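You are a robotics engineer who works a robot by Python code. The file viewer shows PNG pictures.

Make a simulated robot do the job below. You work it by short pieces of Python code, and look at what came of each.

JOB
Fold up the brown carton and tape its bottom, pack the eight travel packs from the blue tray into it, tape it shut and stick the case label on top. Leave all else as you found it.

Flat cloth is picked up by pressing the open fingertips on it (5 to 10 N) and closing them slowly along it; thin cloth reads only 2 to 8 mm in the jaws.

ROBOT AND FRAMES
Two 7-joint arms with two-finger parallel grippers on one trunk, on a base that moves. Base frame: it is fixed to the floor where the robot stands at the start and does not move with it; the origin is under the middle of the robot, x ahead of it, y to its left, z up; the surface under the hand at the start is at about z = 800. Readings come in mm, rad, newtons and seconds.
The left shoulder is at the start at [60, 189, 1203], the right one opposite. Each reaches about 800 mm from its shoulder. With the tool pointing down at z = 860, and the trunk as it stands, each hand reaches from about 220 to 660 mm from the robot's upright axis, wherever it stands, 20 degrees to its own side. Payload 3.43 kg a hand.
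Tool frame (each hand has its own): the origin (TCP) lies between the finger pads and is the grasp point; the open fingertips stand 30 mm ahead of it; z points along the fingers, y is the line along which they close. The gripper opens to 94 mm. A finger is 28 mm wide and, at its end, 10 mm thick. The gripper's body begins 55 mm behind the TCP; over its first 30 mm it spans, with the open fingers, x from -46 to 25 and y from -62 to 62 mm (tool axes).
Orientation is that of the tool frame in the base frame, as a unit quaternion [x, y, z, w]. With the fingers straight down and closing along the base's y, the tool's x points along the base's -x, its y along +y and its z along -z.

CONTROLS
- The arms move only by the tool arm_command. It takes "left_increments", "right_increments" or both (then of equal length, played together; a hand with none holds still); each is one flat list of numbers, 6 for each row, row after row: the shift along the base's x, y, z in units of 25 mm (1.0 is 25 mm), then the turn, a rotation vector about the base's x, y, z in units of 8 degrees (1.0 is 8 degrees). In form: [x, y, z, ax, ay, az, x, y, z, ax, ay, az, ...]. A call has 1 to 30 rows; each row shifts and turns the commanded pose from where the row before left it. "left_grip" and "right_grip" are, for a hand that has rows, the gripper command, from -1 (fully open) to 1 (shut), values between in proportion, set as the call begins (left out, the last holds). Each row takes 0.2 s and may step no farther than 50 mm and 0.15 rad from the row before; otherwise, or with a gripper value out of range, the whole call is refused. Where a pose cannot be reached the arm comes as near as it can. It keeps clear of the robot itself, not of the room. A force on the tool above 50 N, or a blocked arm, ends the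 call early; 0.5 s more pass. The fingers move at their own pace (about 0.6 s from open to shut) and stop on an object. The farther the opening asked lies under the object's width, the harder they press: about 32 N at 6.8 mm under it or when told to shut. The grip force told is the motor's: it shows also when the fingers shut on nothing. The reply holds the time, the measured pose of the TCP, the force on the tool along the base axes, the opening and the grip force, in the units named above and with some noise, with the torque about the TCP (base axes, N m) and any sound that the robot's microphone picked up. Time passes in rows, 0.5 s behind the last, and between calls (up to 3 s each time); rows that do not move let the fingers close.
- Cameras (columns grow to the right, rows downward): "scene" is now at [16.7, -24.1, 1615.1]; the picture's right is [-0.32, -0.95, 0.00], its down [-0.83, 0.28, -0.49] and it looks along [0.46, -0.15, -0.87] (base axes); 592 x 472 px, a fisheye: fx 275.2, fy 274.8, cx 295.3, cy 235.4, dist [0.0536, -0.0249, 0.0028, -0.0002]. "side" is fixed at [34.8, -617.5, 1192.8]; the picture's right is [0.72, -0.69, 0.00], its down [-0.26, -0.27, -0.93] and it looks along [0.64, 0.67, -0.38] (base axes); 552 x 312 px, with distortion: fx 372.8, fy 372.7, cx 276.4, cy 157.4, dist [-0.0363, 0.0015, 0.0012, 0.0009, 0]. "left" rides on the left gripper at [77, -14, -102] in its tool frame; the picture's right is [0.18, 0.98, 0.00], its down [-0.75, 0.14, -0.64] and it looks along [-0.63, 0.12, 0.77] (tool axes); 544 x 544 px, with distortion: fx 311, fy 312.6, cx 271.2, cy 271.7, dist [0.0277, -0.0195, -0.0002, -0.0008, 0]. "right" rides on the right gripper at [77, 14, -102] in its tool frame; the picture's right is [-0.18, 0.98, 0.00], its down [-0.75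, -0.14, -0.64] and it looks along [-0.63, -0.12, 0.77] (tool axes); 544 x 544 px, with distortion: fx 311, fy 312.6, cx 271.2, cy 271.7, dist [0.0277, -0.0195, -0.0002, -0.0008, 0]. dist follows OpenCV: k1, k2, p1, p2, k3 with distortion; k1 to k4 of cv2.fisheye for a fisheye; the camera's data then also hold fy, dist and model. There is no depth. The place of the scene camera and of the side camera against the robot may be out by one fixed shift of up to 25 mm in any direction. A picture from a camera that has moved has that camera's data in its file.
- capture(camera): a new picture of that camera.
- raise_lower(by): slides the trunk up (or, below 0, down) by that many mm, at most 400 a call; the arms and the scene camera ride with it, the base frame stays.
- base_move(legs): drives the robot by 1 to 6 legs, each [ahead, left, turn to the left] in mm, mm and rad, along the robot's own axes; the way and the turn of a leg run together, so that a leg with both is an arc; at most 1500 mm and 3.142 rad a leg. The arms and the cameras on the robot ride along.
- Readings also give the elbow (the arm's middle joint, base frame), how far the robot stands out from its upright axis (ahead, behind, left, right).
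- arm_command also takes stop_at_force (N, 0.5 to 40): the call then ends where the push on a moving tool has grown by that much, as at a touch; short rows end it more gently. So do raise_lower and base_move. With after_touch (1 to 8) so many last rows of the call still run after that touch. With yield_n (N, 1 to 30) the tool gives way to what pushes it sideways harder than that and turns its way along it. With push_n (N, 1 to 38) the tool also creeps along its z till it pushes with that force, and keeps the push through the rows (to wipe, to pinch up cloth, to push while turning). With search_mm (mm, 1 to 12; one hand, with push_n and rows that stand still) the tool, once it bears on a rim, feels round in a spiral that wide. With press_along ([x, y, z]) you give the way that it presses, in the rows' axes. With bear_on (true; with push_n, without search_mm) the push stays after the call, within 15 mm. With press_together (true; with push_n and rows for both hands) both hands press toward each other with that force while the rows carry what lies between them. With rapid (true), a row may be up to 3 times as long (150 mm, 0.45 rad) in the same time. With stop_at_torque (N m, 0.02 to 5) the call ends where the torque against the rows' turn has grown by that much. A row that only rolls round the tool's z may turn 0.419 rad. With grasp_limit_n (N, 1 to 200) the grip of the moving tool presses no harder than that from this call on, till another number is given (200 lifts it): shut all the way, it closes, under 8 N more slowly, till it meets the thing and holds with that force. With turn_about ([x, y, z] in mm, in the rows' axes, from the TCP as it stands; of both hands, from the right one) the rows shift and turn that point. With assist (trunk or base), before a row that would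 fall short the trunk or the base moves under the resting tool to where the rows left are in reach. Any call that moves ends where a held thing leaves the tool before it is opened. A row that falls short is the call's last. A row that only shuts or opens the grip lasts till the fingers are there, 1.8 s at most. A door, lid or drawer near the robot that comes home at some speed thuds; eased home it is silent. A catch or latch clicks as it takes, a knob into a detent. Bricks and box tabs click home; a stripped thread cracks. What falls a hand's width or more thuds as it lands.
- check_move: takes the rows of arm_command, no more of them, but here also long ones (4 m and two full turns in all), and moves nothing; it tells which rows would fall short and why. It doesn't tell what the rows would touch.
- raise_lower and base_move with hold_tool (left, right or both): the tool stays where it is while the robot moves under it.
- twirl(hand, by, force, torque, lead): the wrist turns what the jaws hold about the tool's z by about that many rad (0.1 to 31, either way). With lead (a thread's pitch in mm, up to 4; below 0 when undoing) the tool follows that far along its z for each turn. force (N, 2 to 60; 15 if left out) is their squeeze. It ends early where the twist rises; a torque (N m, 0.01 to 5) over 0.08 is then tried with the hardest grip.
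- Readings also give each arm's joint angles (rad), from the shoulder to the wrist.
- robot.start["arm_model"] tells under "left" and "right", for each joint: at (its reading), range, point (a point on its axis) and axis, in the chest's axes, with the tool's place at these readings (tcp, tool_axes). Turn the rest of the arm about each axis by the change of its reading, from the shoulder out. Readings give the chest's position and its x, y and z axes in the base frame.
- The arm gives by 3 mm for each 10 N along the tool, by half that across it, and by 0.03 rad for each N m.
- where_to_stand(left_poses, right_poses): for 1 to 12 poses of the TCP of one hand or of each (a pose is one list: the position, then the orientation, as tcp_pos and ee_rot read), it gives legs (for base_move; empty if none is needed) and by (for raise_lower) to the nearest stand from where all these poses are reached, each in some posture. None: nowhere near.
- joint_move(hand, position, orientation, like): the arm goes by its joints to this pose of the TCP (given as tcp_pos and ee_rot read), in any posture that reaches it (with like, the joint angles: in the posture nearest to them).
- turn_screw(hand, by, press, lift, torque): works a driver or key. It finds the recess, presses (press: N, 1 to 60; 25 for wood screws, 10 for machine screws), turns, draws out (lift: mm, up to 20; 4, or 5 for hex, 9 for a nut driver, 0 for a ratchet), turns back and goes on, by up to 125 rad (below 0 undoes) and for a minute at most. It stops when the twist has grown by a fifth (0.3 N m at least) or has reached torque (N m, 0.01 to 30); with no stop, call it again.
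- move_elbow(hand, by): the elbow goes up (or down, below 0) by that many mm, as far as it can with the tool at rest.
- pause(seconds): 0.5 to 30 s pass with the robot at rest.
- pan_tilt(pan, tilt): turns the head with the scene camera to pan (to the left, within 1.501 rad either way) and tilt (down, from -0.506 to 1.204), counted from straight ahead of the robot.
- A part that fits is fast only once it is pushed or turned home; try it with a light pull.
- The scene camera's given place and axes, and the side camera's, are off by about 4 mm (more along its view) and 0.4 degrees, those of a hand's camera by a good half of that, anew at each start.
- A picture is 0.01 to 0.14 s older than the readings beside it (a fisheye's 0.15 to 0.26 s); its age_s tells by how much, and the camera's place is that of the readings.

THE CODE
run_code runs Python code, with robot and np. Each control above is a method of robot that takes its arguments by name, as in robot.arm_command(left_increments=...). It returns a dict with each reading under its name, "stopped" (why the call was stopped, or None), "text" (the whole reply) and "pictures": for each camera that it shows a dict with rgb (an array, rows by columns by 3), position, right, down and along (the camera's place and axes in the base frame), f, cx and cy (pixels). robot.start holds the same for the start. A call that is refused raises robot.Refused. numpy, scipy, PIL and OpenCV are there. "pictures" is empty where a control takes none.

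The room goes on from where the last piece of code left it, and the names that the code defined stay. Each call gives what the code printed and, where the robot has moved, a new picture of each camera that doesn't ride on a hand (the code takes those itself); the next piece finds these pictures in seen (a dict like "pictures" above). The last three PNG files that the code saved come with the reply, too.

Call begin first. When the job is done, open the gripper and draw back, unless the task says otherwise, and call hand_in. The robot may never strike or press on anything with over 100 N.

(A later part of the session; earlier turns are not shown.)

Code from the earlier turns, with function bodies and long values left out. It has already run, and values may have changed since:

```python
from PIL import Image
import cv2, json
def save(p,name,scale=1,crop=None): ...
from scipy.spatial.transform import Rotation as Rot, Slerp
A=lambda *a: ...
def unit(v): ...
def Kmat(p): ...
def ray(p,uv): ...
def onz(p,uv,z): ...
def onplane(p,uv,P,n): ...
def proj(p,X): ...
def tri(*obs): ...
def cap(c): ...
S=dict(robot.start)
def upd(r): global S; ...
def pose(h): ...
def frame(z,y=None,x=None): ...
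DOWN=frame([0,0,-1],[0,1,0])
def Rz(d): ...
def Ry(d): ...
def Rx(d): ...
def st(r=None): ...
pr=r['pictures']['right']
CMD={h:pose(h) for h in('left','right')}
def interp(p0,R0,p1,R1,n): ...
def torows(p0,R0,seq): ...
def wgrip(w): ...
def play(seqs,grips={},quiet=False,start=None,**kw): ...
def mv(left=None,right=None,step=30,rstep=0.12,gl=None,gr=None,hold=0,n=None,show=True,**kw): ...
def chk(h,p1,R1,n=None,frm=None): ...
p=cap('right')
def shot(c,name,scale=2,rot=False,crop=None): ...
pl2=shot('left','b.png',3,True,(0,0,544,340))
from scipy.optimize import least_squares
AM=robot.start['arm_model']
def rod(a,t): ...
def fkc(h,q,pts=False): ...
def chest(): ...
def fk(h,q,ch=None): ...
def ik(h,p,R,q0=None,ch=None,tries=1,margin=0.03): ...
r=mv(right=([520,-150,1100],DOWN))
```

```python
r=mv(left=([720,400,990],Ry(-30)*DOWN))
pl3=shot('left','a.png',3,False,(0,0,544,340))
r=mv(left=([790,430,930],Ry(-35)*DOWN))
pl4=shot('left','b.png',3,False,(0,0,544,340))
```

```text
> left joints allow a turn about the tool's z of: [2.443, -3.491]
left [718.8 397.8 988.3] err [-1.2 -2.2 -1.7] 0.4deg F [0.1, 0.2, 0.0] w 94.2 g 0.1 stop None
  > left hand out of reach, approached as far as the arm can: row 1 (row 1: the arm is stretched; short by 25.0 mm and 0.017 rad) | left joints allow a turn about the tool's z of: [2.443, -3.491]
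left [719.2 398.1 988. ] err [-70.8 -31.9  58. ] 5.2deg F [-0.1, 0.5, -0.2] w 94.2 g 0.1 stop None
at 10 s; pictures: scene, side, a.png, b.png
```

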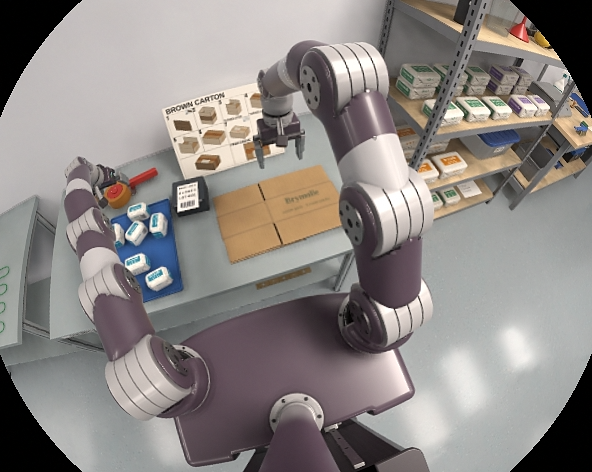

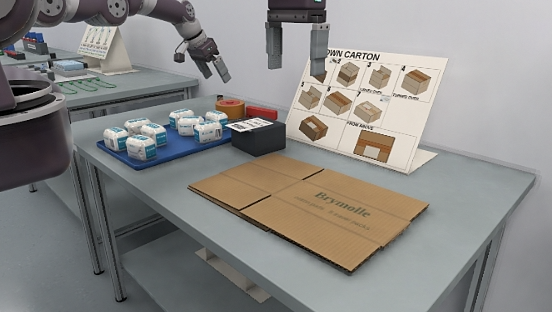

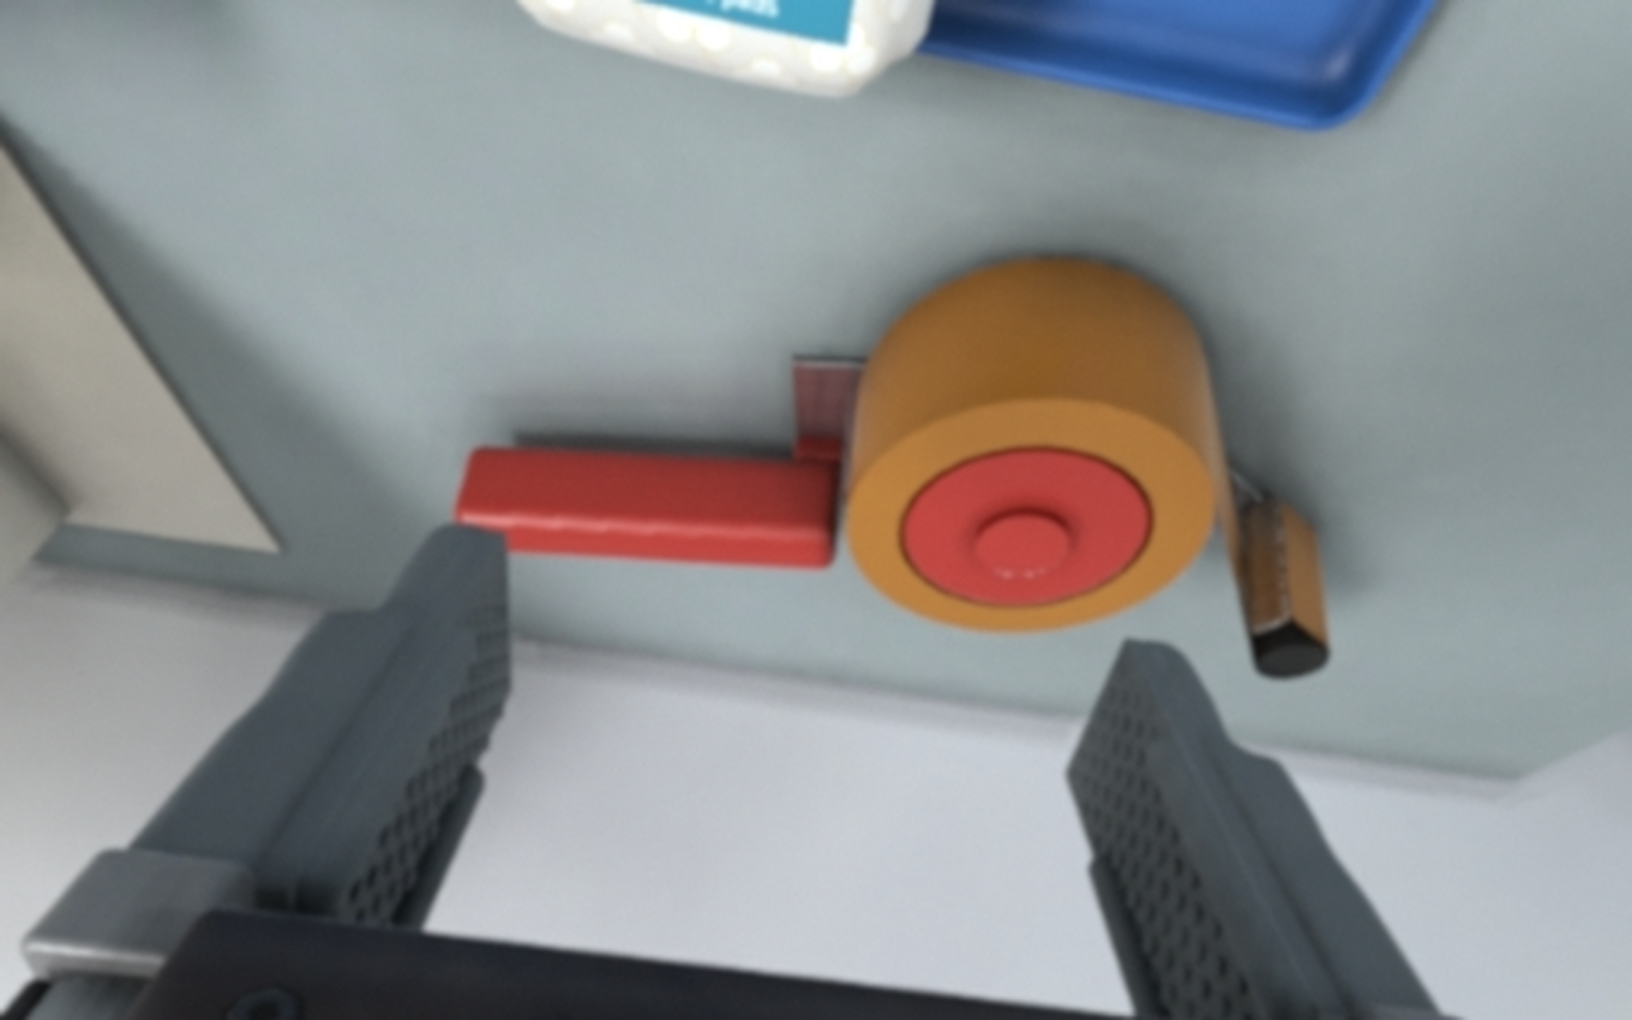

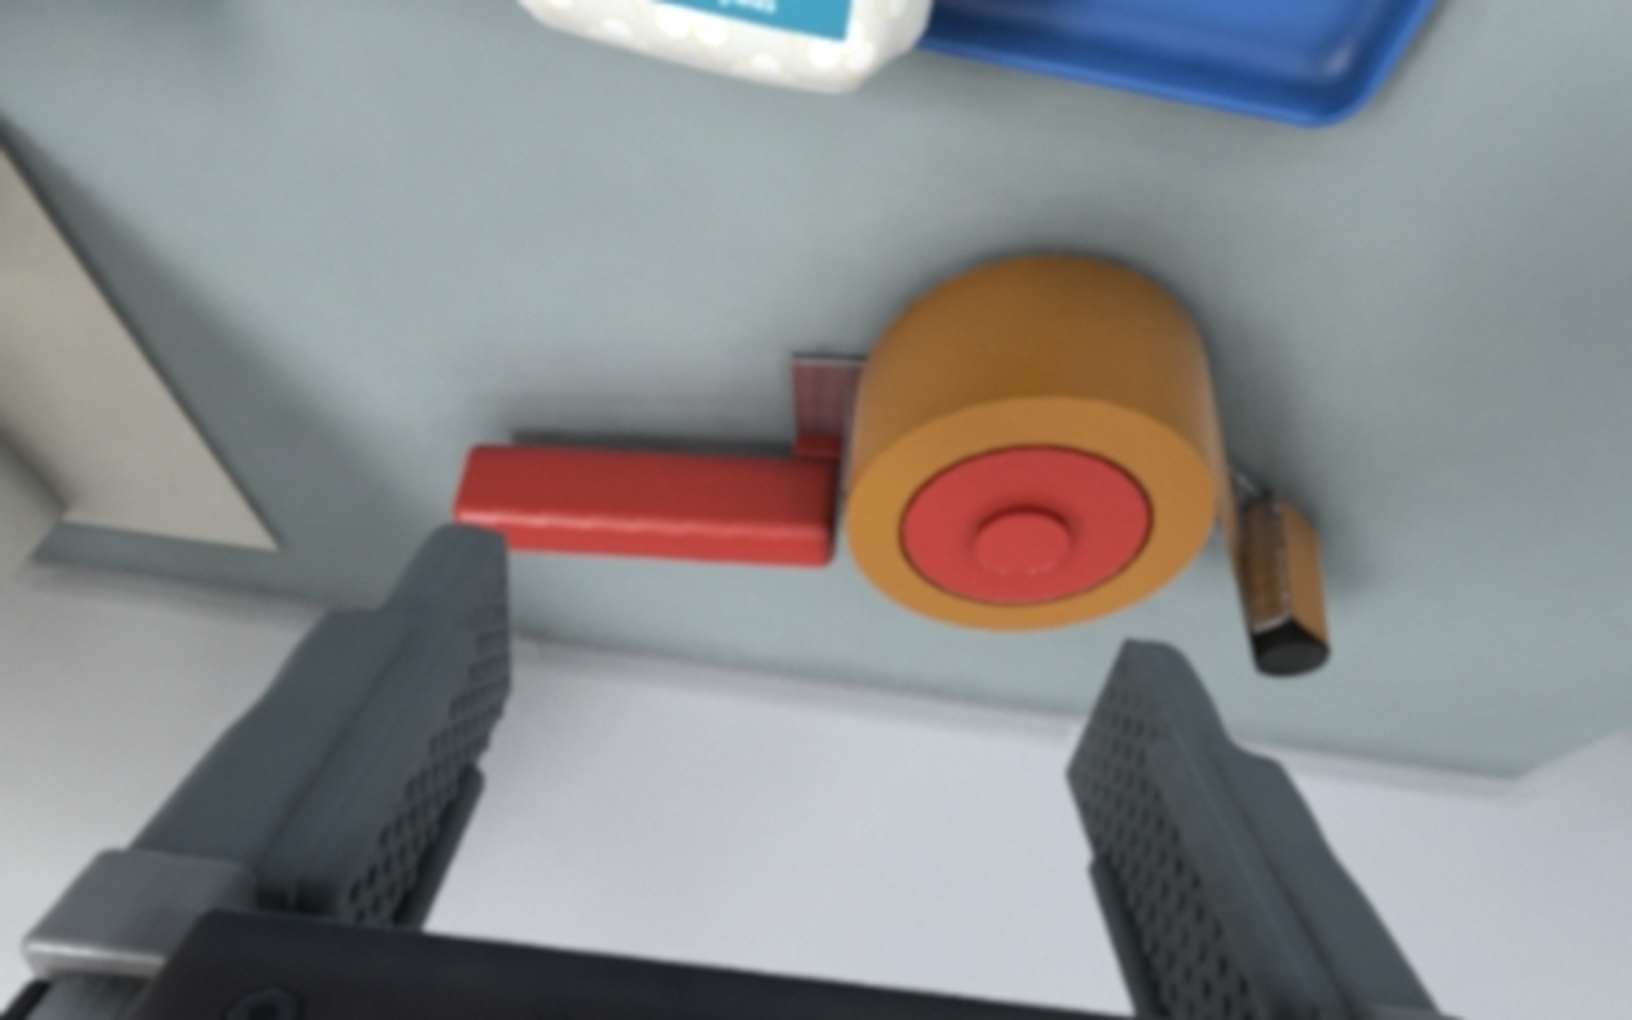

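```python
print('gun:',[ (n,onz(pl4,A(uv)/3,z)) for n,uv,z in [('roll top c',(1027,522),856),('handle end top',(455,530),842),('handle root top',(835,545),842),('roller top',(1291,650),856),('plate',(793,355),802)]])
print(tri((pl4,A(1022,542)/3),(pl2,A(544-563/3,340-150/3))))
r=mv(left=([480,330,1080],DOWN))
r=upd(robot.base_move(legs=[[-220,-80,0]])); print(r['text'])
```

```text
gun: [('roll top c', array([820.3, 469.1, 856. ])), ('handle end top', array([896.2, 287.3, 842. ])), ('handle root top', array([865.8, 418.3, 842. ])), ('roller top', array([859.8, 580.7, 856. ])), ('plate', array([829.4, 394.6, 802. ]))]
(array([827.6, 470.8, 859.3]), [1.6, 1.6])
  > left joints allow a turn about the tool's z of: [2.618, -3.316]
left [ 482.6  330.4 1080.4] err [2.6 0.4 0.4] 0.2deg F [-0.5, 0.3, -0.3] w 94.2 g 0.1 stop None
time: 14.0
left_tcp_pos: [264.6, 249.5, 1079.4]
left_ee_rot: [0.001, 1.0, -0.001, -0.001]
left_contact_force: [0.0, -0.1, -0.6]
left_torque: [0.0, 0.01, 0.04]
left_width: 94.2
left_grasp_force: 0.1
left_joint angles: [0.325, 0.545, 0.199, 1.539, 0.002, 0.857, -0.323]
left_elbow: [43.5, 175.3, 1438.5]
right_tcp_pos: [303.4, -229.0, 1100.0]
right_ee_rot: [0.001, 1.0, -0.002, -0.004]
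right_contact_force: [-1.4, 0.4, 0.0]
right_torque: [0.01, 0.02, 0.02]
right_width: 93.5
right_grasp_force: 0.1
right_joint angles: [-0.087, 0.606, 0.113, 1.468, 0.0, 0.958, 0.087]
right_elbow: [60.0, -247.1, 1433.7]
trunk travel left (down, up): [-780.0, 210.0]
robot x, y, heading: [-222.3, -80.2, -0.001]
stands out: [571.0, 265.0, 394.0, 259.0]
chest position: [-215.6, -78.6, 1208.4]
chest axes: [[1.0, -0.0028, -0.0046], [0.0028, 1.0, -0.0015], [0.0046, 0.0015, 1.0]]
head pan, tilt: [-0.323, 1.063]
at 14 s; pictures: scene, side
```

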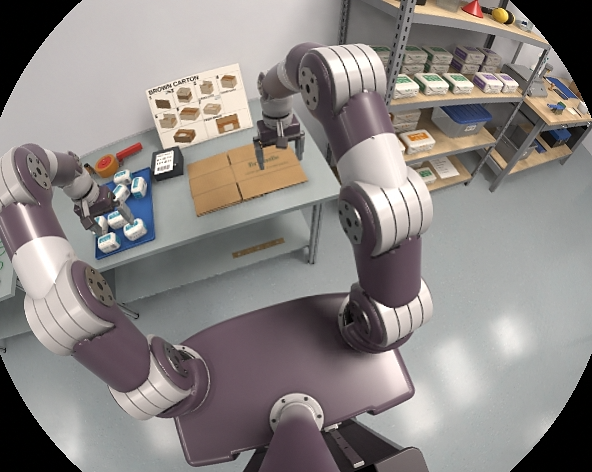

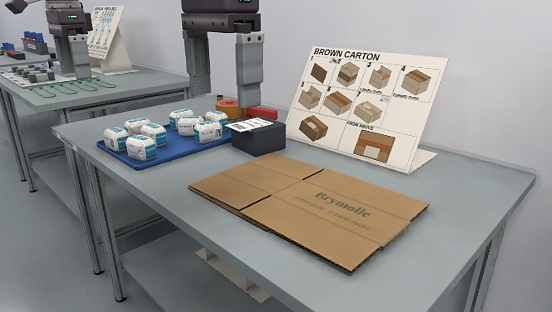

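```python
print('edge',[onz(pr,A(uv)/2,800) for uv in [(0,305),(540,178),(1088,50)]])
r=mv(right=([250,-150,930],Ry(-40)*DOWN))
p1=cap('right')
r=mv(right=([255,-150,830],Ry(-50)*DOWN))
p2=shot('right','a.png',3,True,(0,80,544,340))
print(S['right_joint angles'])
```

```text
edge [array([ 331.2, -429.7,  800. ]), array([324.5, -95.6, 800. ]), array([319. , 176.6, 800. ])]
  > right joints allow a turn about the tool's z of: [0.349, -6.109]
right [ 246.1 -146.3  930.3] err [-3.9  3.7  0.3] 0.2deg F [1.0, -0.2, -0.4] w 93.5 g 0.1 stop None
  > right joints allow a turn about the tool's z of: [0.0, -6.109]
right [ 255.4 -153.5  828. ] err [ 0.4 -3.5 -2. ] 0.4deg F [-0.1, -0.7, 0.3] w 93.5 g 0.1 stop None
[-0.429, 0.518, 1.613, 0.812, -2.627, 0.703, 3.016]
at 17 s; pictures: scene, side, a.png
```

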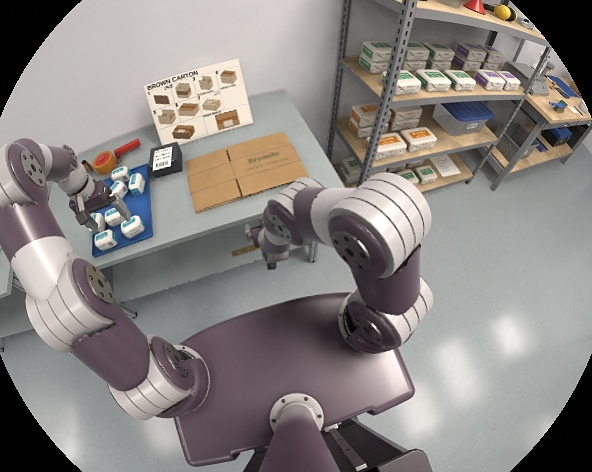

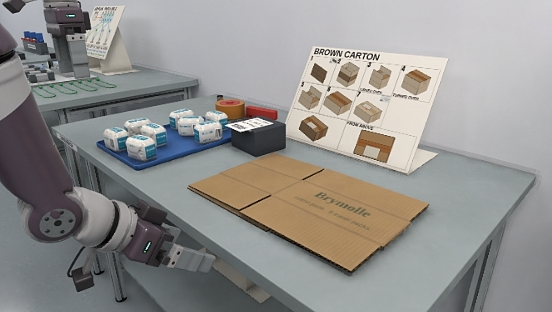

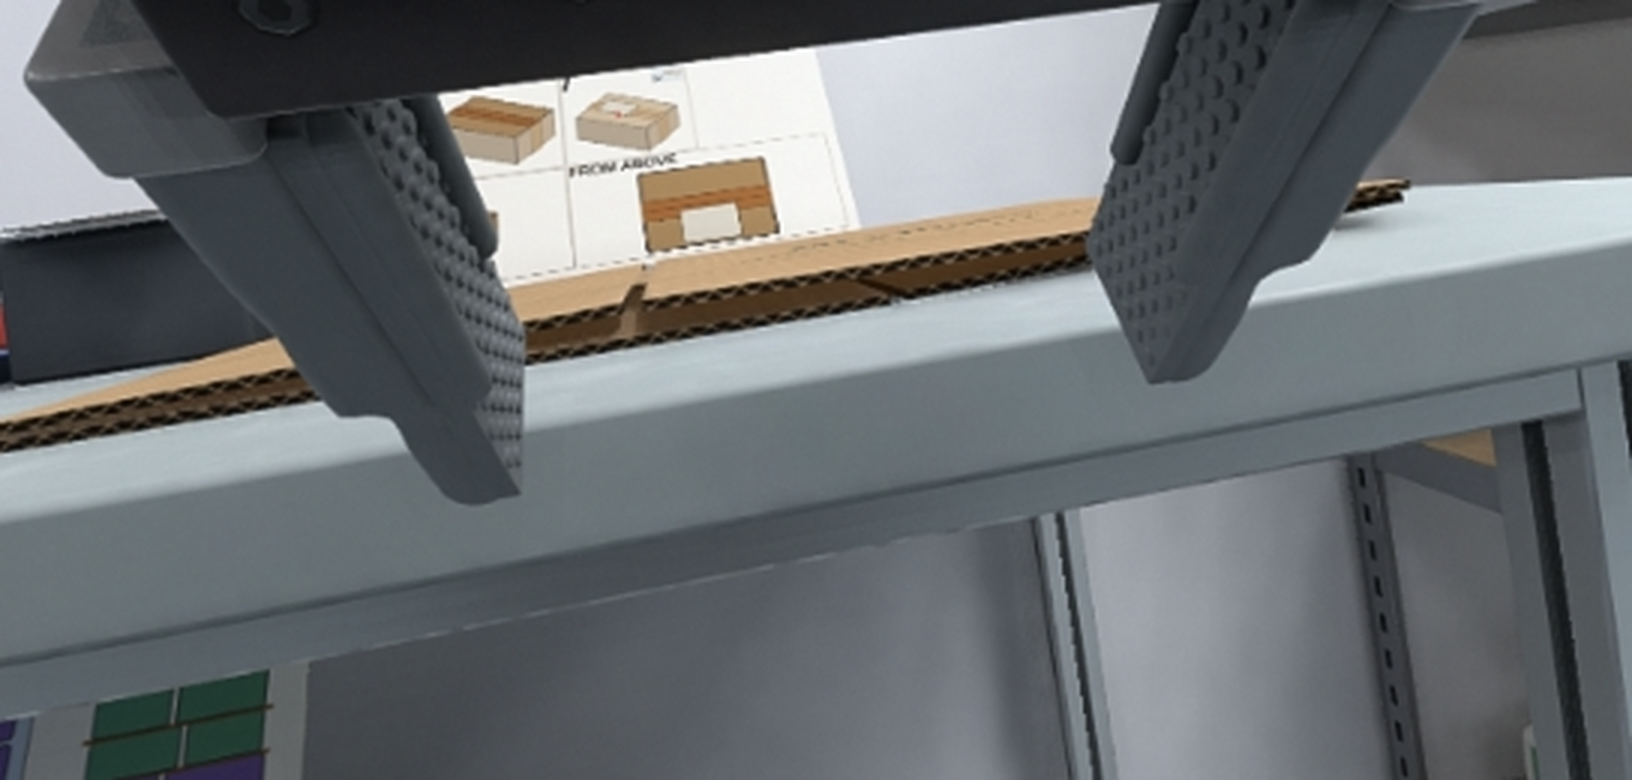

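```python
def jm(h,p,R,like=None):
    kw={} if like is None else dict(like=[float(x) for x in like])
    r=upd(robot.joint_move(hand=h,position=[float(x) for x in p],orientation=[float(x) for x in R.as_quat()],**kw))
    pp,RR=pose(h); print('jm',h,pp,'err',pp-A(p),'%.1f'%np.degrees((RR*R.inv()).magnitude()),S[h+'_joint angles'],r['stopped']); return r
def base(*legs,**kw):
    r=upd(robot.base_move(legs=[[float(x) for x in l] for l in legs],**kw)); print('base',S['robot x, y, heading'],'chest',S['chest position'],r['stopped']); return r
def trunk(by,**kw):
    r=upd(robot.raise_lower(by=float(by),**kw)); print('chest',S['chest position'],r['stopped']); return r
r=mv(right=([255,-150,980],None))
e,q=ik('right',[320,-160,1000],DOWN,q0=[0,0.6,0.2,1.4,0,0.8,0]); print(e,q)
jm('right',[320,-160,1000],DOWN,q)
base([170,0,0])
r=mv(right=([560,-152,1020],Ry(8)*DOWN))
p3=shot('right','a.png',2,True,(0,0,544,360))
```

```text
> right joints allow a turn about the tool's z of: [0.175, -6.109]
right [ 253.  -149.8  982.5] err [-2.   0.2  2.5] 0.3deg F [-0.4, 0.4, 0.3] w 93.5 g 0.0 stop None
0.0003048096124447352 [-0.2  0.8  0.2  1.3  0.   0.8  0.2]
jm right [ 320.9 -160.8 1001.1] err [ 0.9 -0.8  1.1] 0.1 [-0.225, 0.766, 0.344, 1.192, 0.002, 0.838, 0.222] None
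base [-55.5, -81.6, -0.003] chest [-53.5, -80.2, 1210.5] None
  > right hand out of reach, approached as far as the arm can: row 1 (row 1: joint 6 at its end (1 is at the shoulder); short by 3.0 mm and 0.0 rad) | right joints allow a turn about the tool's z of: [2.793, -3.142]
right [ 506.6 -156.1 1005.1] err [-53.4  -4.1 -14.9] 5.7deg F [-0.4, 0.0, 0.1] w 93.5 g 0.2 stop None
at 26 s; pictures: scene, side, a.png
```

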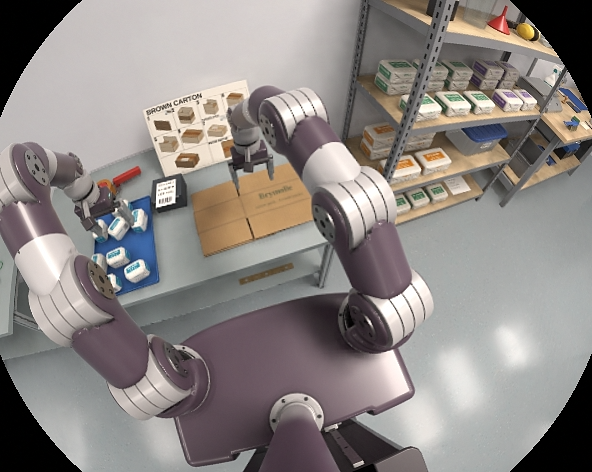

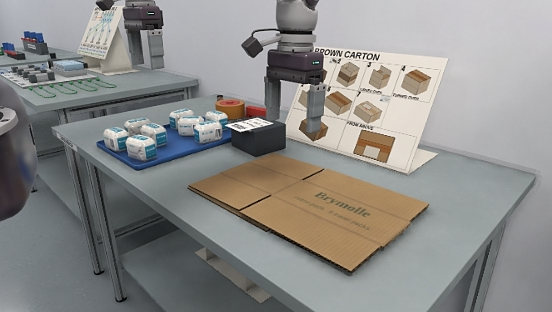

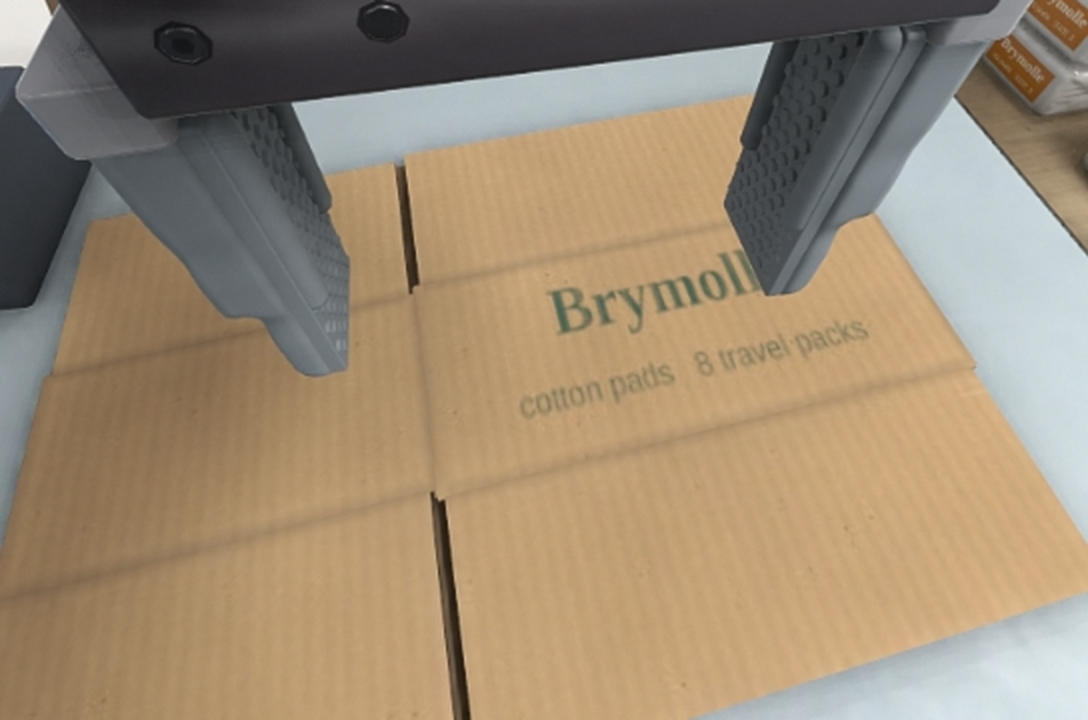

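```python
def rect(p,O,U,V,u0,u1,v0,v1,s=2,grid=20,name=None,lab=None):
    """plane O+u*U+v*V ; picture: u to the right, v upward"""
    W=int((u1-u0)*s); H=int((v1-v0)*s)
    uu,vv=np.meshgrid(u0+(np.arange(W)+.5)/s, v1-(np.arange(H)+.5)/s)
    X=A(O)+uu[...,None]*A(U)+vv[...,None]*A(V)
    X=X.reshape(-1,3); d=X-A(p['position']); zc=d@A(p['along']); xc=d@A(p['right']); yc=d@A(p['down'])
    zz=np.where(zc>1,zc,1); a=xc/zz; b=yc/zz; k=p['dist']
    if 'fish' in p['model']:
        rr=np.hypot(a,b)+1e-9; th=np.arctan(rr); td=th*(1+k[0]*th**2+k[1]*th**4+k[2]*th**6+k[3]*th**8); a2=a*td/rr; b2=b*td/rr; bad=zc<1
    else:
        r2=a*a+b*b; f=1+k[0]*r2+k[1]*r2**2+k[4]*r2**3
        a2=a*f+2*k[2]*a*b+k[3]*(r2+2*a*a); b2=b*f+k[2]*(r2+2*b*b)+2*k[3]*a*b; bad=(zc<1)|(r2>2)
    mx=(p['f']*a2+p['cx']); my=(p.get('fy',p['f'])*b2+p['cy']); mx[bad]=-10
    im=cv2.remap(p['rgb'],mx.reshape(H,W).astype('f4'),my.reshape(H,W).astype('f4'),cv2.INTER_CUBIC).copy()
    if grid:
        ov=im.copy(); sg=lab or (1,1)
        for u in np.arange(np.ceil(u0/grid)*grid,u1,grid):
            c=int((u-u0)*s); cv2.line(ov,(c,0),(c,H),(255,0,0),1)
        for v in np.arange(np.ceil(v0/grid)*grid,v1,grid):
            c=int((v1-v)*s); cv2.line(ov,(0,c),(W,c),(255,0,0),1)
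        im=cv2.addWeighted(ov,.25,im,.75,0)
        for u in np.arange(np.ceil(u0/grid)*grid,u1,grid):
            cv2.putText(im,'%d'%(u*sg[0]),(int((u-u0)*s)-14,12),0,.38,(255,255,0),1,cv2.LINE_AA)
        for v in np.arange(np.ceil(v0/grid)*grid,v1,grid):
            cv2.putText(im,'%d'%(v*sg[1]),(0,int((v1-v)*s)+4),0,.38,(255,255,0),1,cv2.LINE_AA)
    if name: Image.fromarray(im).save(name)
    return im
def top(p,z,x0,x1,y0,y1,s=2,grid=20,name=None):
    return rect(p,[0,0,z],[0,-1,0],[1,0,0],-y1,-y0,x0,x1,s,grid,name,(-1,1))
top(p3,812,390,720,-400,90,2.4,20,'a.png')
def uvr(u,v,sc,h=360): return (543.5-(u+.5)/sc+0.0, h-.5-(v+.5)/sc)
print(tri((p3,uvr(437,495,2)),(pr,(570/2-.25,466/2-.25))))
print(tri((p3,uvr(415,290,2)),(pr,(594/2-.25,570/2-.25))))
```

```text
(array([ 499.3, -108.2,  811.1]), [0.7, 0.7])
(array([ 597.6, -104.5,  814.1]), [0.9, 0.9])
at 26 s; pictures: a.png
```

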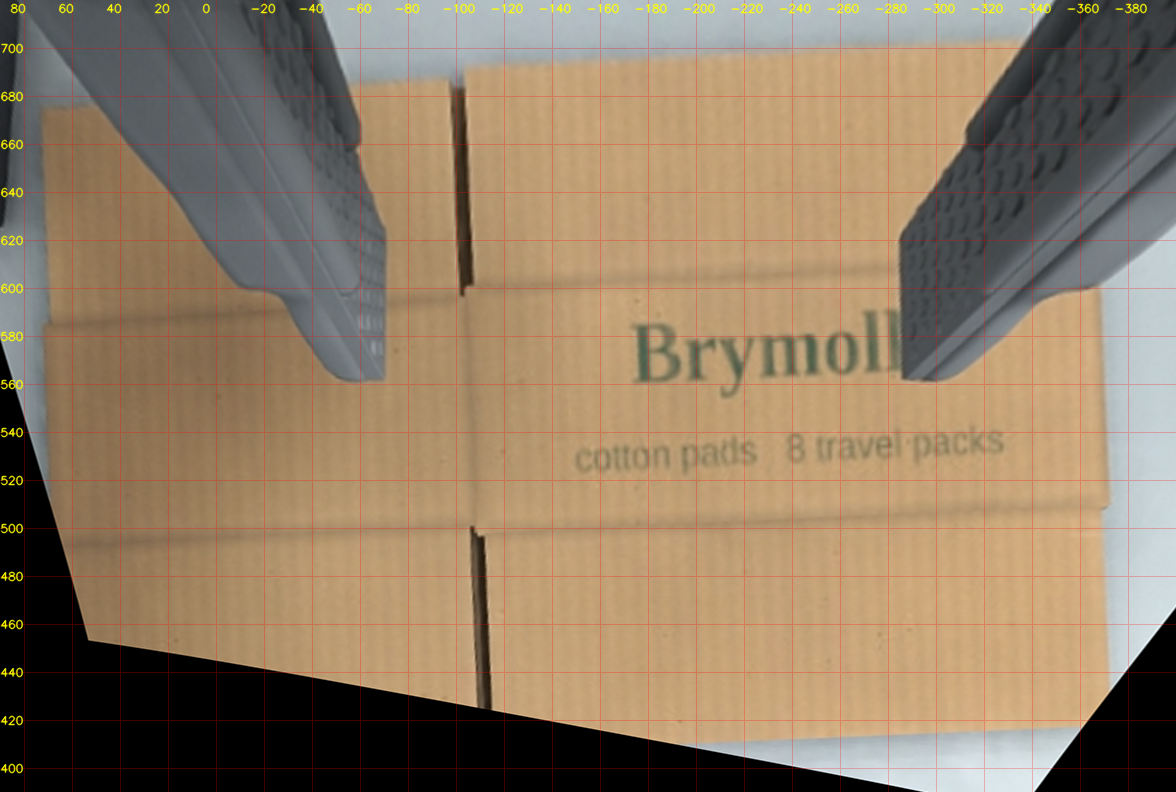

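```python
r=mv(right=([552,-152,870],Rz(2.4)*Ry(-5)*DOWN))
r=mv(right=([552,-152,825],None),step=5,stop_at_force=4)
r=upd(robot.pause(seconds=0.5)); st()
```

```text
> right joints allow a turn about the tool's z of: [2.793, -3.142]
right [ 552.5 -152.5  867.9] err [ 0.5 -0.5 -2.1] 0.4deg F [-0.5, 0.2, -0.7] w 93.5 g 0.0 stop None
  > right joints allow a turn about the tool's z of: [2.793, -3.142] | stopped in row 7 (right hand): the force on the tool changed by as much as was asked; the commanded pose now lies on the row's line, as far along as the tool got
right [ 552.1 -153.8  844.1] err [ 0.1 -1.8 19.1] 0.1deg F [1.3, 0.0, -0.3] w 93.5 g 0.1 stop stopped in row 7 (right hand): the force on the tool changed by as much as was asked; the commanded pose now lies on the row's line, as far along as the tool got
left [ 426.8  249.  1081.2] z [0.0, 0.0, -1.0] y [0.0, 1.0, 0.0] F [-0.7, 0.2, 0.1] T [-0.04, -0.01, 0.01] w 94.2 g 0.0
right [ 552.1 -153.9  844.1] z [0.08, 0.0, -1.0] y [-0.04, 1.0, 0.0] F [0.4, -0.7, 0.1] T [-0.01, 0.02, 0.01] w 93.5 g 0.0
t 29.6 stopped None
at 30 s; pictures: scene, side
```

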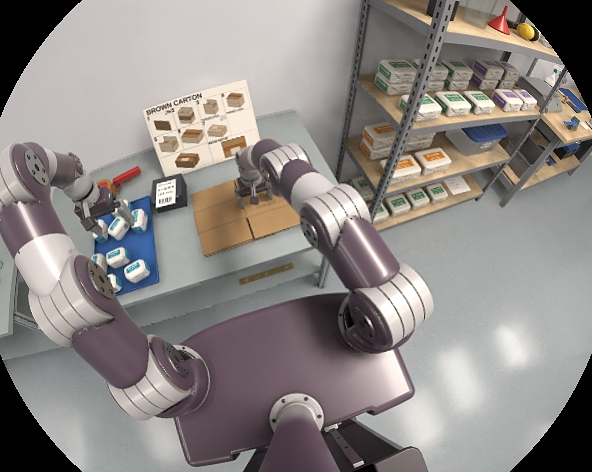

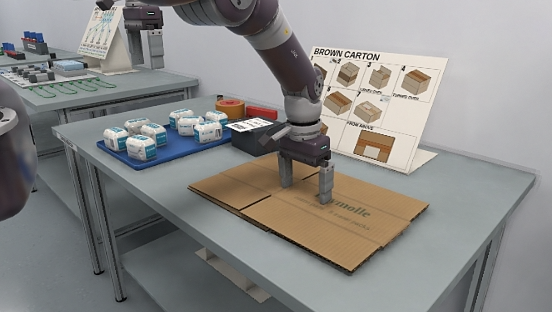

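```python
def rel(h,d=(0,0,0),rv=(0,0,0),n=1,hold=0,g=None,**kw):
    rows=(list(A(d)/25/n)+list(A(rv)/8/n))*n+[0]*6*hold
    a={h+'_increments':[float(x) for x in rows]}
    if g is not None: a[h+'_grip']=g
    return upd(robot.arm_command(**a,**kw))
def pf(h): print(h,A(S[h+'_tcp_pos']),'F',A(S[h+'_contact_force']),'T',S[h+'_torque'],'w',S[h+'_width'],S['stopped'] or '')
for i in range(8):
    rel('right',(0,0,-1),hold=3); pf('right')
    if S['right_contact_force'][2]>5: break
```

```text
right [ 552.1 -153.2  844.5] F [-1.7  1.7  2.7] T [0.17, 0.09, 0.06] w 93.5 
right [ 552.  -153.2  844.5] F [-0.1 -0.7  3.6] T [0.09, 0.01, 0.02] w 93.5 
right [ 552.1 -153.2  844.4] F [-1.5 -1.4  6.5] T [0.1, 0.11, -0.01] w 93.4
at 32 s; pictures: scene, side
```

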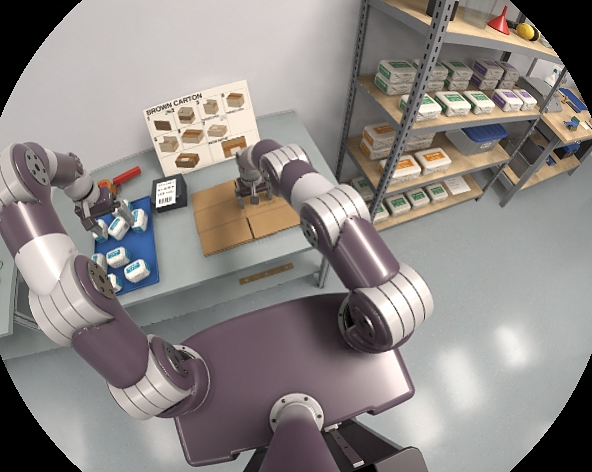

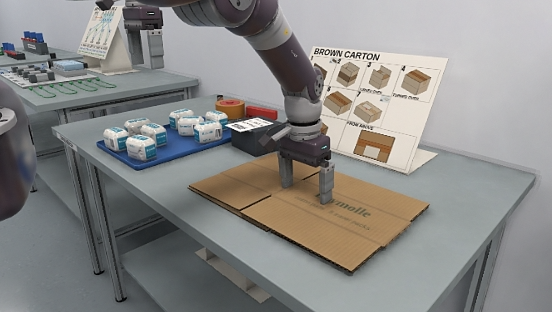

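```python
r=rel('right',(-155,0,0),(0,0,-2.4),n=16,push_n=5); print(r['text'][-400:]); pf('right')
r=rel('right',(0,0,60),n=3); pf('right')
```

```text
192, 0.442]
right_elbow: [274.2, -185.9, 1300.6]
right joints allow a turn about the tool's z of: [2.618, -3.491]
trunk travel left (down, up): [-783.0, 207.0]
robot x, y, heading: [-55.6, -81.6, -0.003]
stands out: [532.0, 255.0, 393.0, 270.0]
chest position: [-53.6, -80.8, 1210.8]
chest axes: [[1.0, -0.0028, -0.0016], [0.0028, 1.0, -0.0009], [0.0016, 0.0009, 1.0]]
head pan, tilt: [-0.323, 1.063]
right [ 398.5 -153.7  844.6] F [3.3 0.7 9. ] T [-0.04, 0.0, 0.0] w 93.5 
right [ 397.7 -157.   902.5] F [0.8 0.7 0.4] T [0.0, 0.0, -0.03] w 93.5
at 37 s; pictures: scene, side
```

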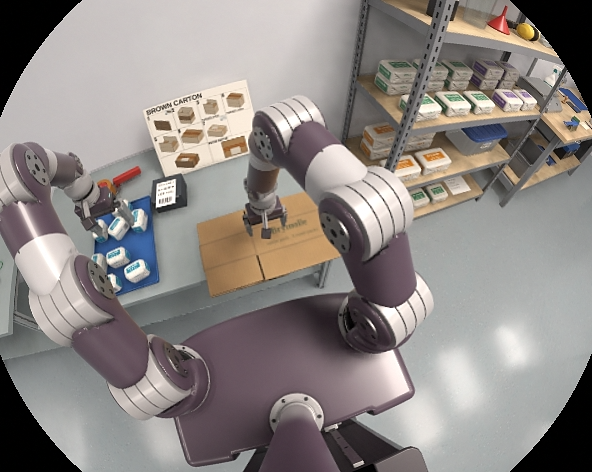

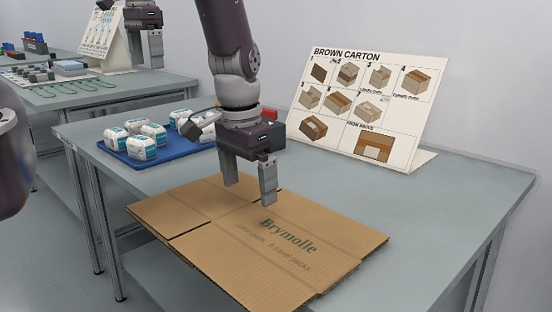

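```python
def sync(h=None):
    for k in ([h] if h else ['left','right']): CMD[k]=pose(k)
def cmd(h):
    p,R=CMD[h]; pm,Rm=pose(h)
    if np.linalg.norm(p-pm)>15 or (R*Rm.inv()).magnitude()>0.1: CMD[h]=(pm,Rm)
    return CMD[h]
def extra(r):
    return [ln for ln in r['text'].split('\n') if not any(ln.startswith(k) for k in ('time','left_','right_','trunk tr','robot x','stands','chest','head','left joints','right joints'))]
def play(seqs,grips={},quiet=False,**kw):
    hs=list(seqs); n=len(seqs[hs[0]])
    cur={h:cmd(h) for h in hs}
    for i in range(0,n,30):
        a={}
        for h in hs:
            s=seqs[h][i:i+30]
            a[h+'_increments']=torows(*cur[h],s); cur[h]=s[-1]
            if h in grips: a[h+'_grip']=grips[h]
        r=upd(robot.arm_command(**a,**kw))
        for h in hs: CMD[h]=cur[h]
        ex=extra(r)
        if ex and not quiet: print('  >',' | '.join(ex))
        bad=bool(r['stopped']) or any('out of reach' in e for e in ex)
        if bad or 'push_n' in kw or 'yield_n' in kw:
            for h in hs: sync(h)
        r['bad']=bad
        if bad: break
    return r
class Halt(Exception): pass
def mv(left=None,right=None,step=30,rstep=0.12,gl=None,gr=None,hold=0,n=None,show=True,ok=False,**kw):
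    tg={}
    for h,t in(('left',left),('right',right)):
        if t is None: continue
        p0,R0=cmd(h)
        if isinstance(t,tuple) and len(t)==2: p1,R1=t
        else: p1,R1=t,None
        p1=p0 if p1 is None else A(p1); R1=R0 if R1 is None else R1
        tg[h]=(p0,R0,p1,R1)
    if n is None:
        n=max(max(int(np.ceil(np.linalg.norm(p1-p0)/step)),int(np.ceil((R1*R0.inv()).magnitude()/rstep)),1) for p0,R0,p1,R1 in tg.values())
    seqs={h:interp(*t,n)+[(t[2],t[3])]*hold for h,t in tg.items()}
    g={}
    if gl is not None: g['left']=gl
    if gr is not None: g['right']=gr
    r=play(seqs,g,**kw)
    if show:
        for h in tg:
            p,R=pose(h)
            print(h,p,'err',p-tg[h][2],'%.1fdeg'%np.degrees((R*tg[h][3].inv()).magnitude()),'F',S[h+'_contact_force'],'w',S[h+'_width'],'g',S[h+'_grasp_force'])
    if r['bad'] and not ok and 'stop_at_force' not in kw: raise Halt('move ended early')
    return r
def rel(h,d=(0,0,0),rv=(0,0,0),n=None,g=None,**kw):
    p,R=cmd(h); k={h:(p+A(d),Rot.from_rotvec(np.radians(A(rv)))*R)}
    if g is not None: k['gl' if h=='left' else 'gr']=g
    return mv(**k,n=n,**kw)
def grip(h,w,hold=4,**kw):
    return rel(h,g=wgrip(w),hold=hold,**kw)
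_jm,_base,_trunk=jm,base,trunk
def jm(h,*a,**k):
    r=_jm(h,*a,**k); sync(h); return r
def base(*a,**k):
    r=_base(*a,**k); sync(); return r
def trunk(*a,**k):
    r=_trunk(*a,**k); sync(); return r
def chk(h,poses,n=3):
    p0,R0=cmd(h); seq=[]; pp,RR=p0,R0
    for p,R in poses:
        seq+=interp(pp,RR,A(p),R,n); pp,RR=A(p),R
    return robot.check_move(**{h+'_increments':torows(p0,R0,seq)})['text']
sync()
mv(right=([400,-250,1060],None))
base([-325,-70,0.003])
trunk(-190)
st()
HR=frame([1,0,0],x=[0,-1,0]); HL=frame([1,0,0],x=[0,1,0])
for h,p,R in(('right',[270,-240,808],HR),('left',[270,-60,808],HL)):
    sol=ik(h,p,R,tries=12)
    for e,q in sol[:8]: print(h,round(e,1),np.round(q,2).tolist())
```

```text
right [ 398.6 -248.2 1059.5] err [-1.4  1.8 -0.5] 0.0deg F [-0.3, -0.3, -0.1] w 93.5 g 0.0
base [-376.0, -153.7, 0.002] chest [-374.4, -149.6, 1202.0] None
chest [-374.0, -149.7, 1012.9] None
left [105.2 182.3 891.4] z [0.0, -0.0, -1.0] y [-0.0, 1.0, -0.0] F [0.3, 0.3, -0.2] T [-0.01, 0.01, 0.01] w 94.2 g 0.1
right [  78.1 -316.2  869.1] z [0.09, 0.0, -1.0] y [-0.01, 1.0, -0.0] F [-0.1, -0.2, 0.3] T [-0.02, 0.02, -0.02] w 93.5 g 0.0
t 44.8 stopped None
right 0.0 [-0.25, 1.06, 0.47, 1.39, 0.26, -1.35, -1.63]
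right 0.0 [-0.25, 0.78, 1.12, 0.82, 0.28, -1.17, -1.68]
right 0.0 [-0.25, 0.81, 1.05, 0.89, 0.27, -1.19, -1.67]
right 0.0 [-0.25, 1.14, 0.29, 1.52, 0.26, -1.38, -1.62]
right 0.0 [-0.25, 0.73, 1.33, 0.57, 0.29, -1.07, -1.71]
right 0.0 [-0.25, 0.87, 0.89, 1.05, 0.27, -1.25, -1.66]
right 0.0 [-0.25, 0.86, 0.9, 1.04, 0.27, -1.24, -1.66]
right 0.0 [-0.25, 0.89, 0.83, 1.1, 0.27, -1.26, -1.65]
left 0.0 [-0.26, 1.06, 0.46, 1.39, 0.26, -1.35, -1.63]
left 0.0 [-0.26, 0.79, 1.12, 0.81, 0.28, -1.16, -1.68]
left 0.0 [-0.26, 0.81, 1.05, 0.88, 0.27, -1.19, -1.68]
left 0.0 [-0.26, 1.11, 0.36, 1.46, 0.26, -1.37, -1.62]
left 0.0 [-0.26, 1.15, 0.28, 1.51, 0.26, -1.38, -1.62]
left 0.0 [-0.26, 0.73, 1.33, 0.56, 0.29, -1.07, -1.71]
left 0.0 [-0.26, 0.87, 0.89, 1.04, 0.27, -1.24, -1.66]
left 0.0 [-0.26, 0.89, 0.84, 1.08, 0.27, -1.26, -1.66]
at 45 s; pictures: scene, side
```

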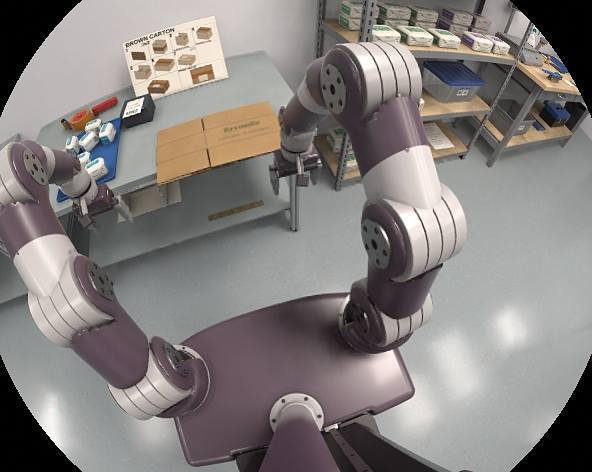

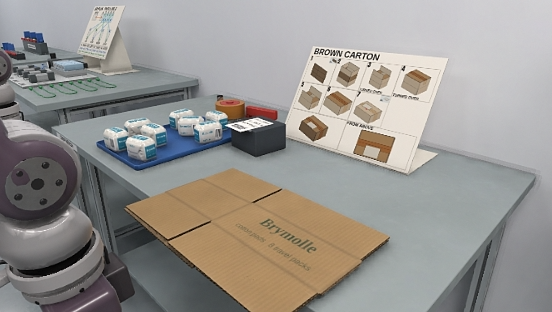

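```python
e,q=ik('right',[150,-335,815],HR,q0=[0,0.9,0.8,1.4,0,-1.3,-1.57]); print(e,q)
jm('right',[150,-335,815],HR,q)
e,q=ik('left',[150,25,815],HL,q0=[0,0.9,0.8,1.4,0,-1.3,-1.57]); print(e,q)
jm('left',[150,25,815],HL,q)
pa=cap('left'); pb=cap('right')
def both(name='a.png',scale=1.5,rotl=0,rotr=0):
    a=cap('left'); b=cap('right')
    im=Image.new('RGB',(1088,544)); im.paste(Image.fromarray(a['rgb']).rotate(rotl),(0,0)); im.paste(Image.fromarray(b['rgb']).rotate(rotr),(544,0))
    im.resize((int(1088*scale),int(544*scale)),Image.LANCZOS).save(name); return a,b
pa,pb=both(rotl=90,rotr=-90)
```

```text
0.00023176620237894523 [-0.   0.7  1.   1.6  0.  -1.7 -1.6]
jm right [ 148.3 -335.9  815.1] err [-1.7 -0.9  0.1] 0.3 [-0.007, 0.688, 0.99, 1.581, 0.01, -1.682, -1.571] None
0.0002336513808388996 [-0.1  0.7  1.   1.6  0.1 -1.7 -1.6]
jm left [148.8  23.9 814.3] err [-1.2 -1.1 -0.7] 0.2 [-0.061, 0.826, 0.609, 1.902, 0.063, -1.77, -1.56] None
at 51 s; pictures: scene, side, a.png
```

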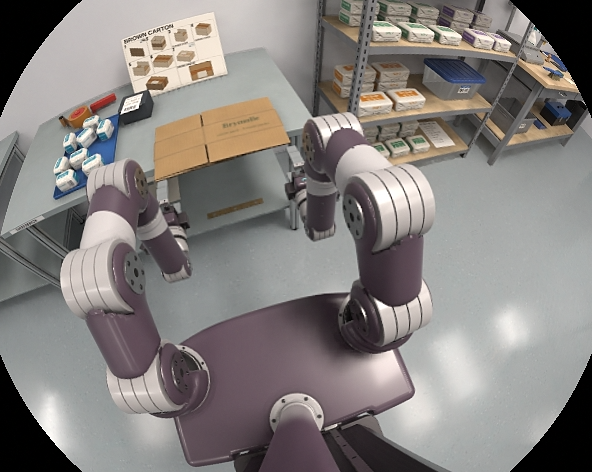

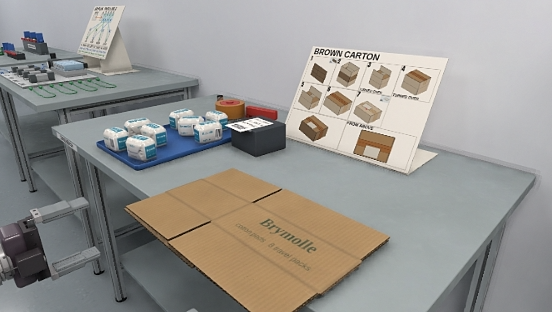

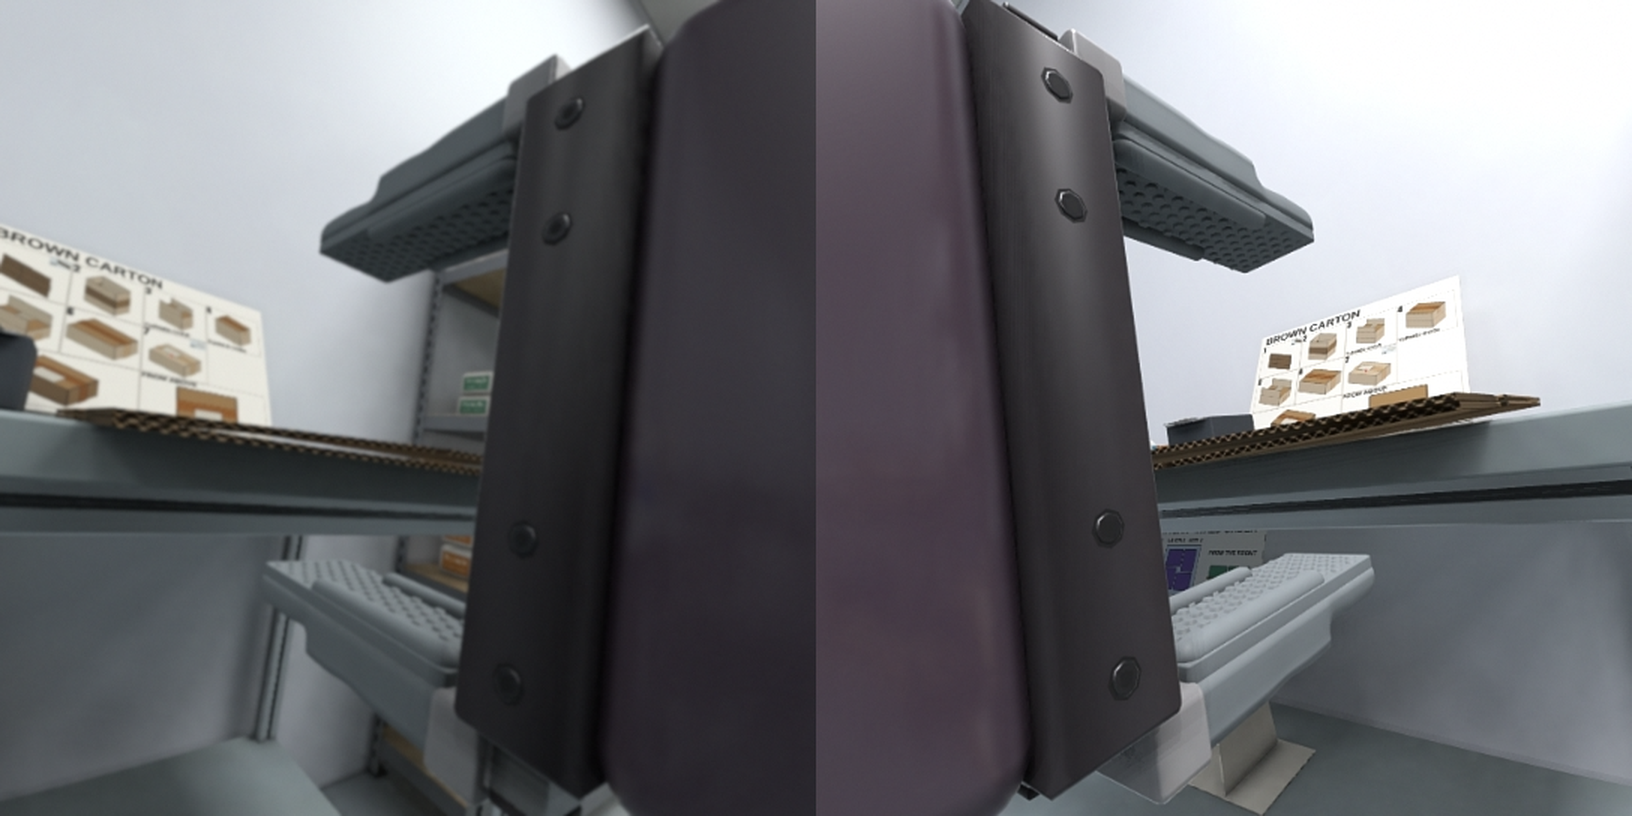

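```python
mv(left=([190,25,880],None),right=([190,-335,880],None))
pa2,pb2=cap('left'),cap('right')
i1=top(pa2,806,230,350,-130,90,4,10); i2=top(pb2,808,230,350,-400,-180,4,10)
Image.fromarray(np.vstack([i1,i2])).save('a.png')
i1=rect(pa,[250,0,0],[0,-1,0],[0,0,1],-90,130,780,830,4,10,lab=(-1,1)); i2=rect(pb,[250,0,0],[0,-1,0],[0,0,1],180,400,780,830,4,10,lab=(-1,1))
Image.fromarray(np.vstack([i1,i2])).save('b.png')
```

```text
left [190.4  25.2 881.2] err [0.4 0.2 1.2] 0.0deg F [-0.2, -0.2, -0.4] w 94.2 g 0.1
right [ 192.4 -336.8  877.8] err [ 2.4 -1.8 -2.2] 0.1deg F [-0.3, 0.1, 0.1] w 93.5 g 0.0
at 52 s; pictures: scene, side, a.png, b.png
```

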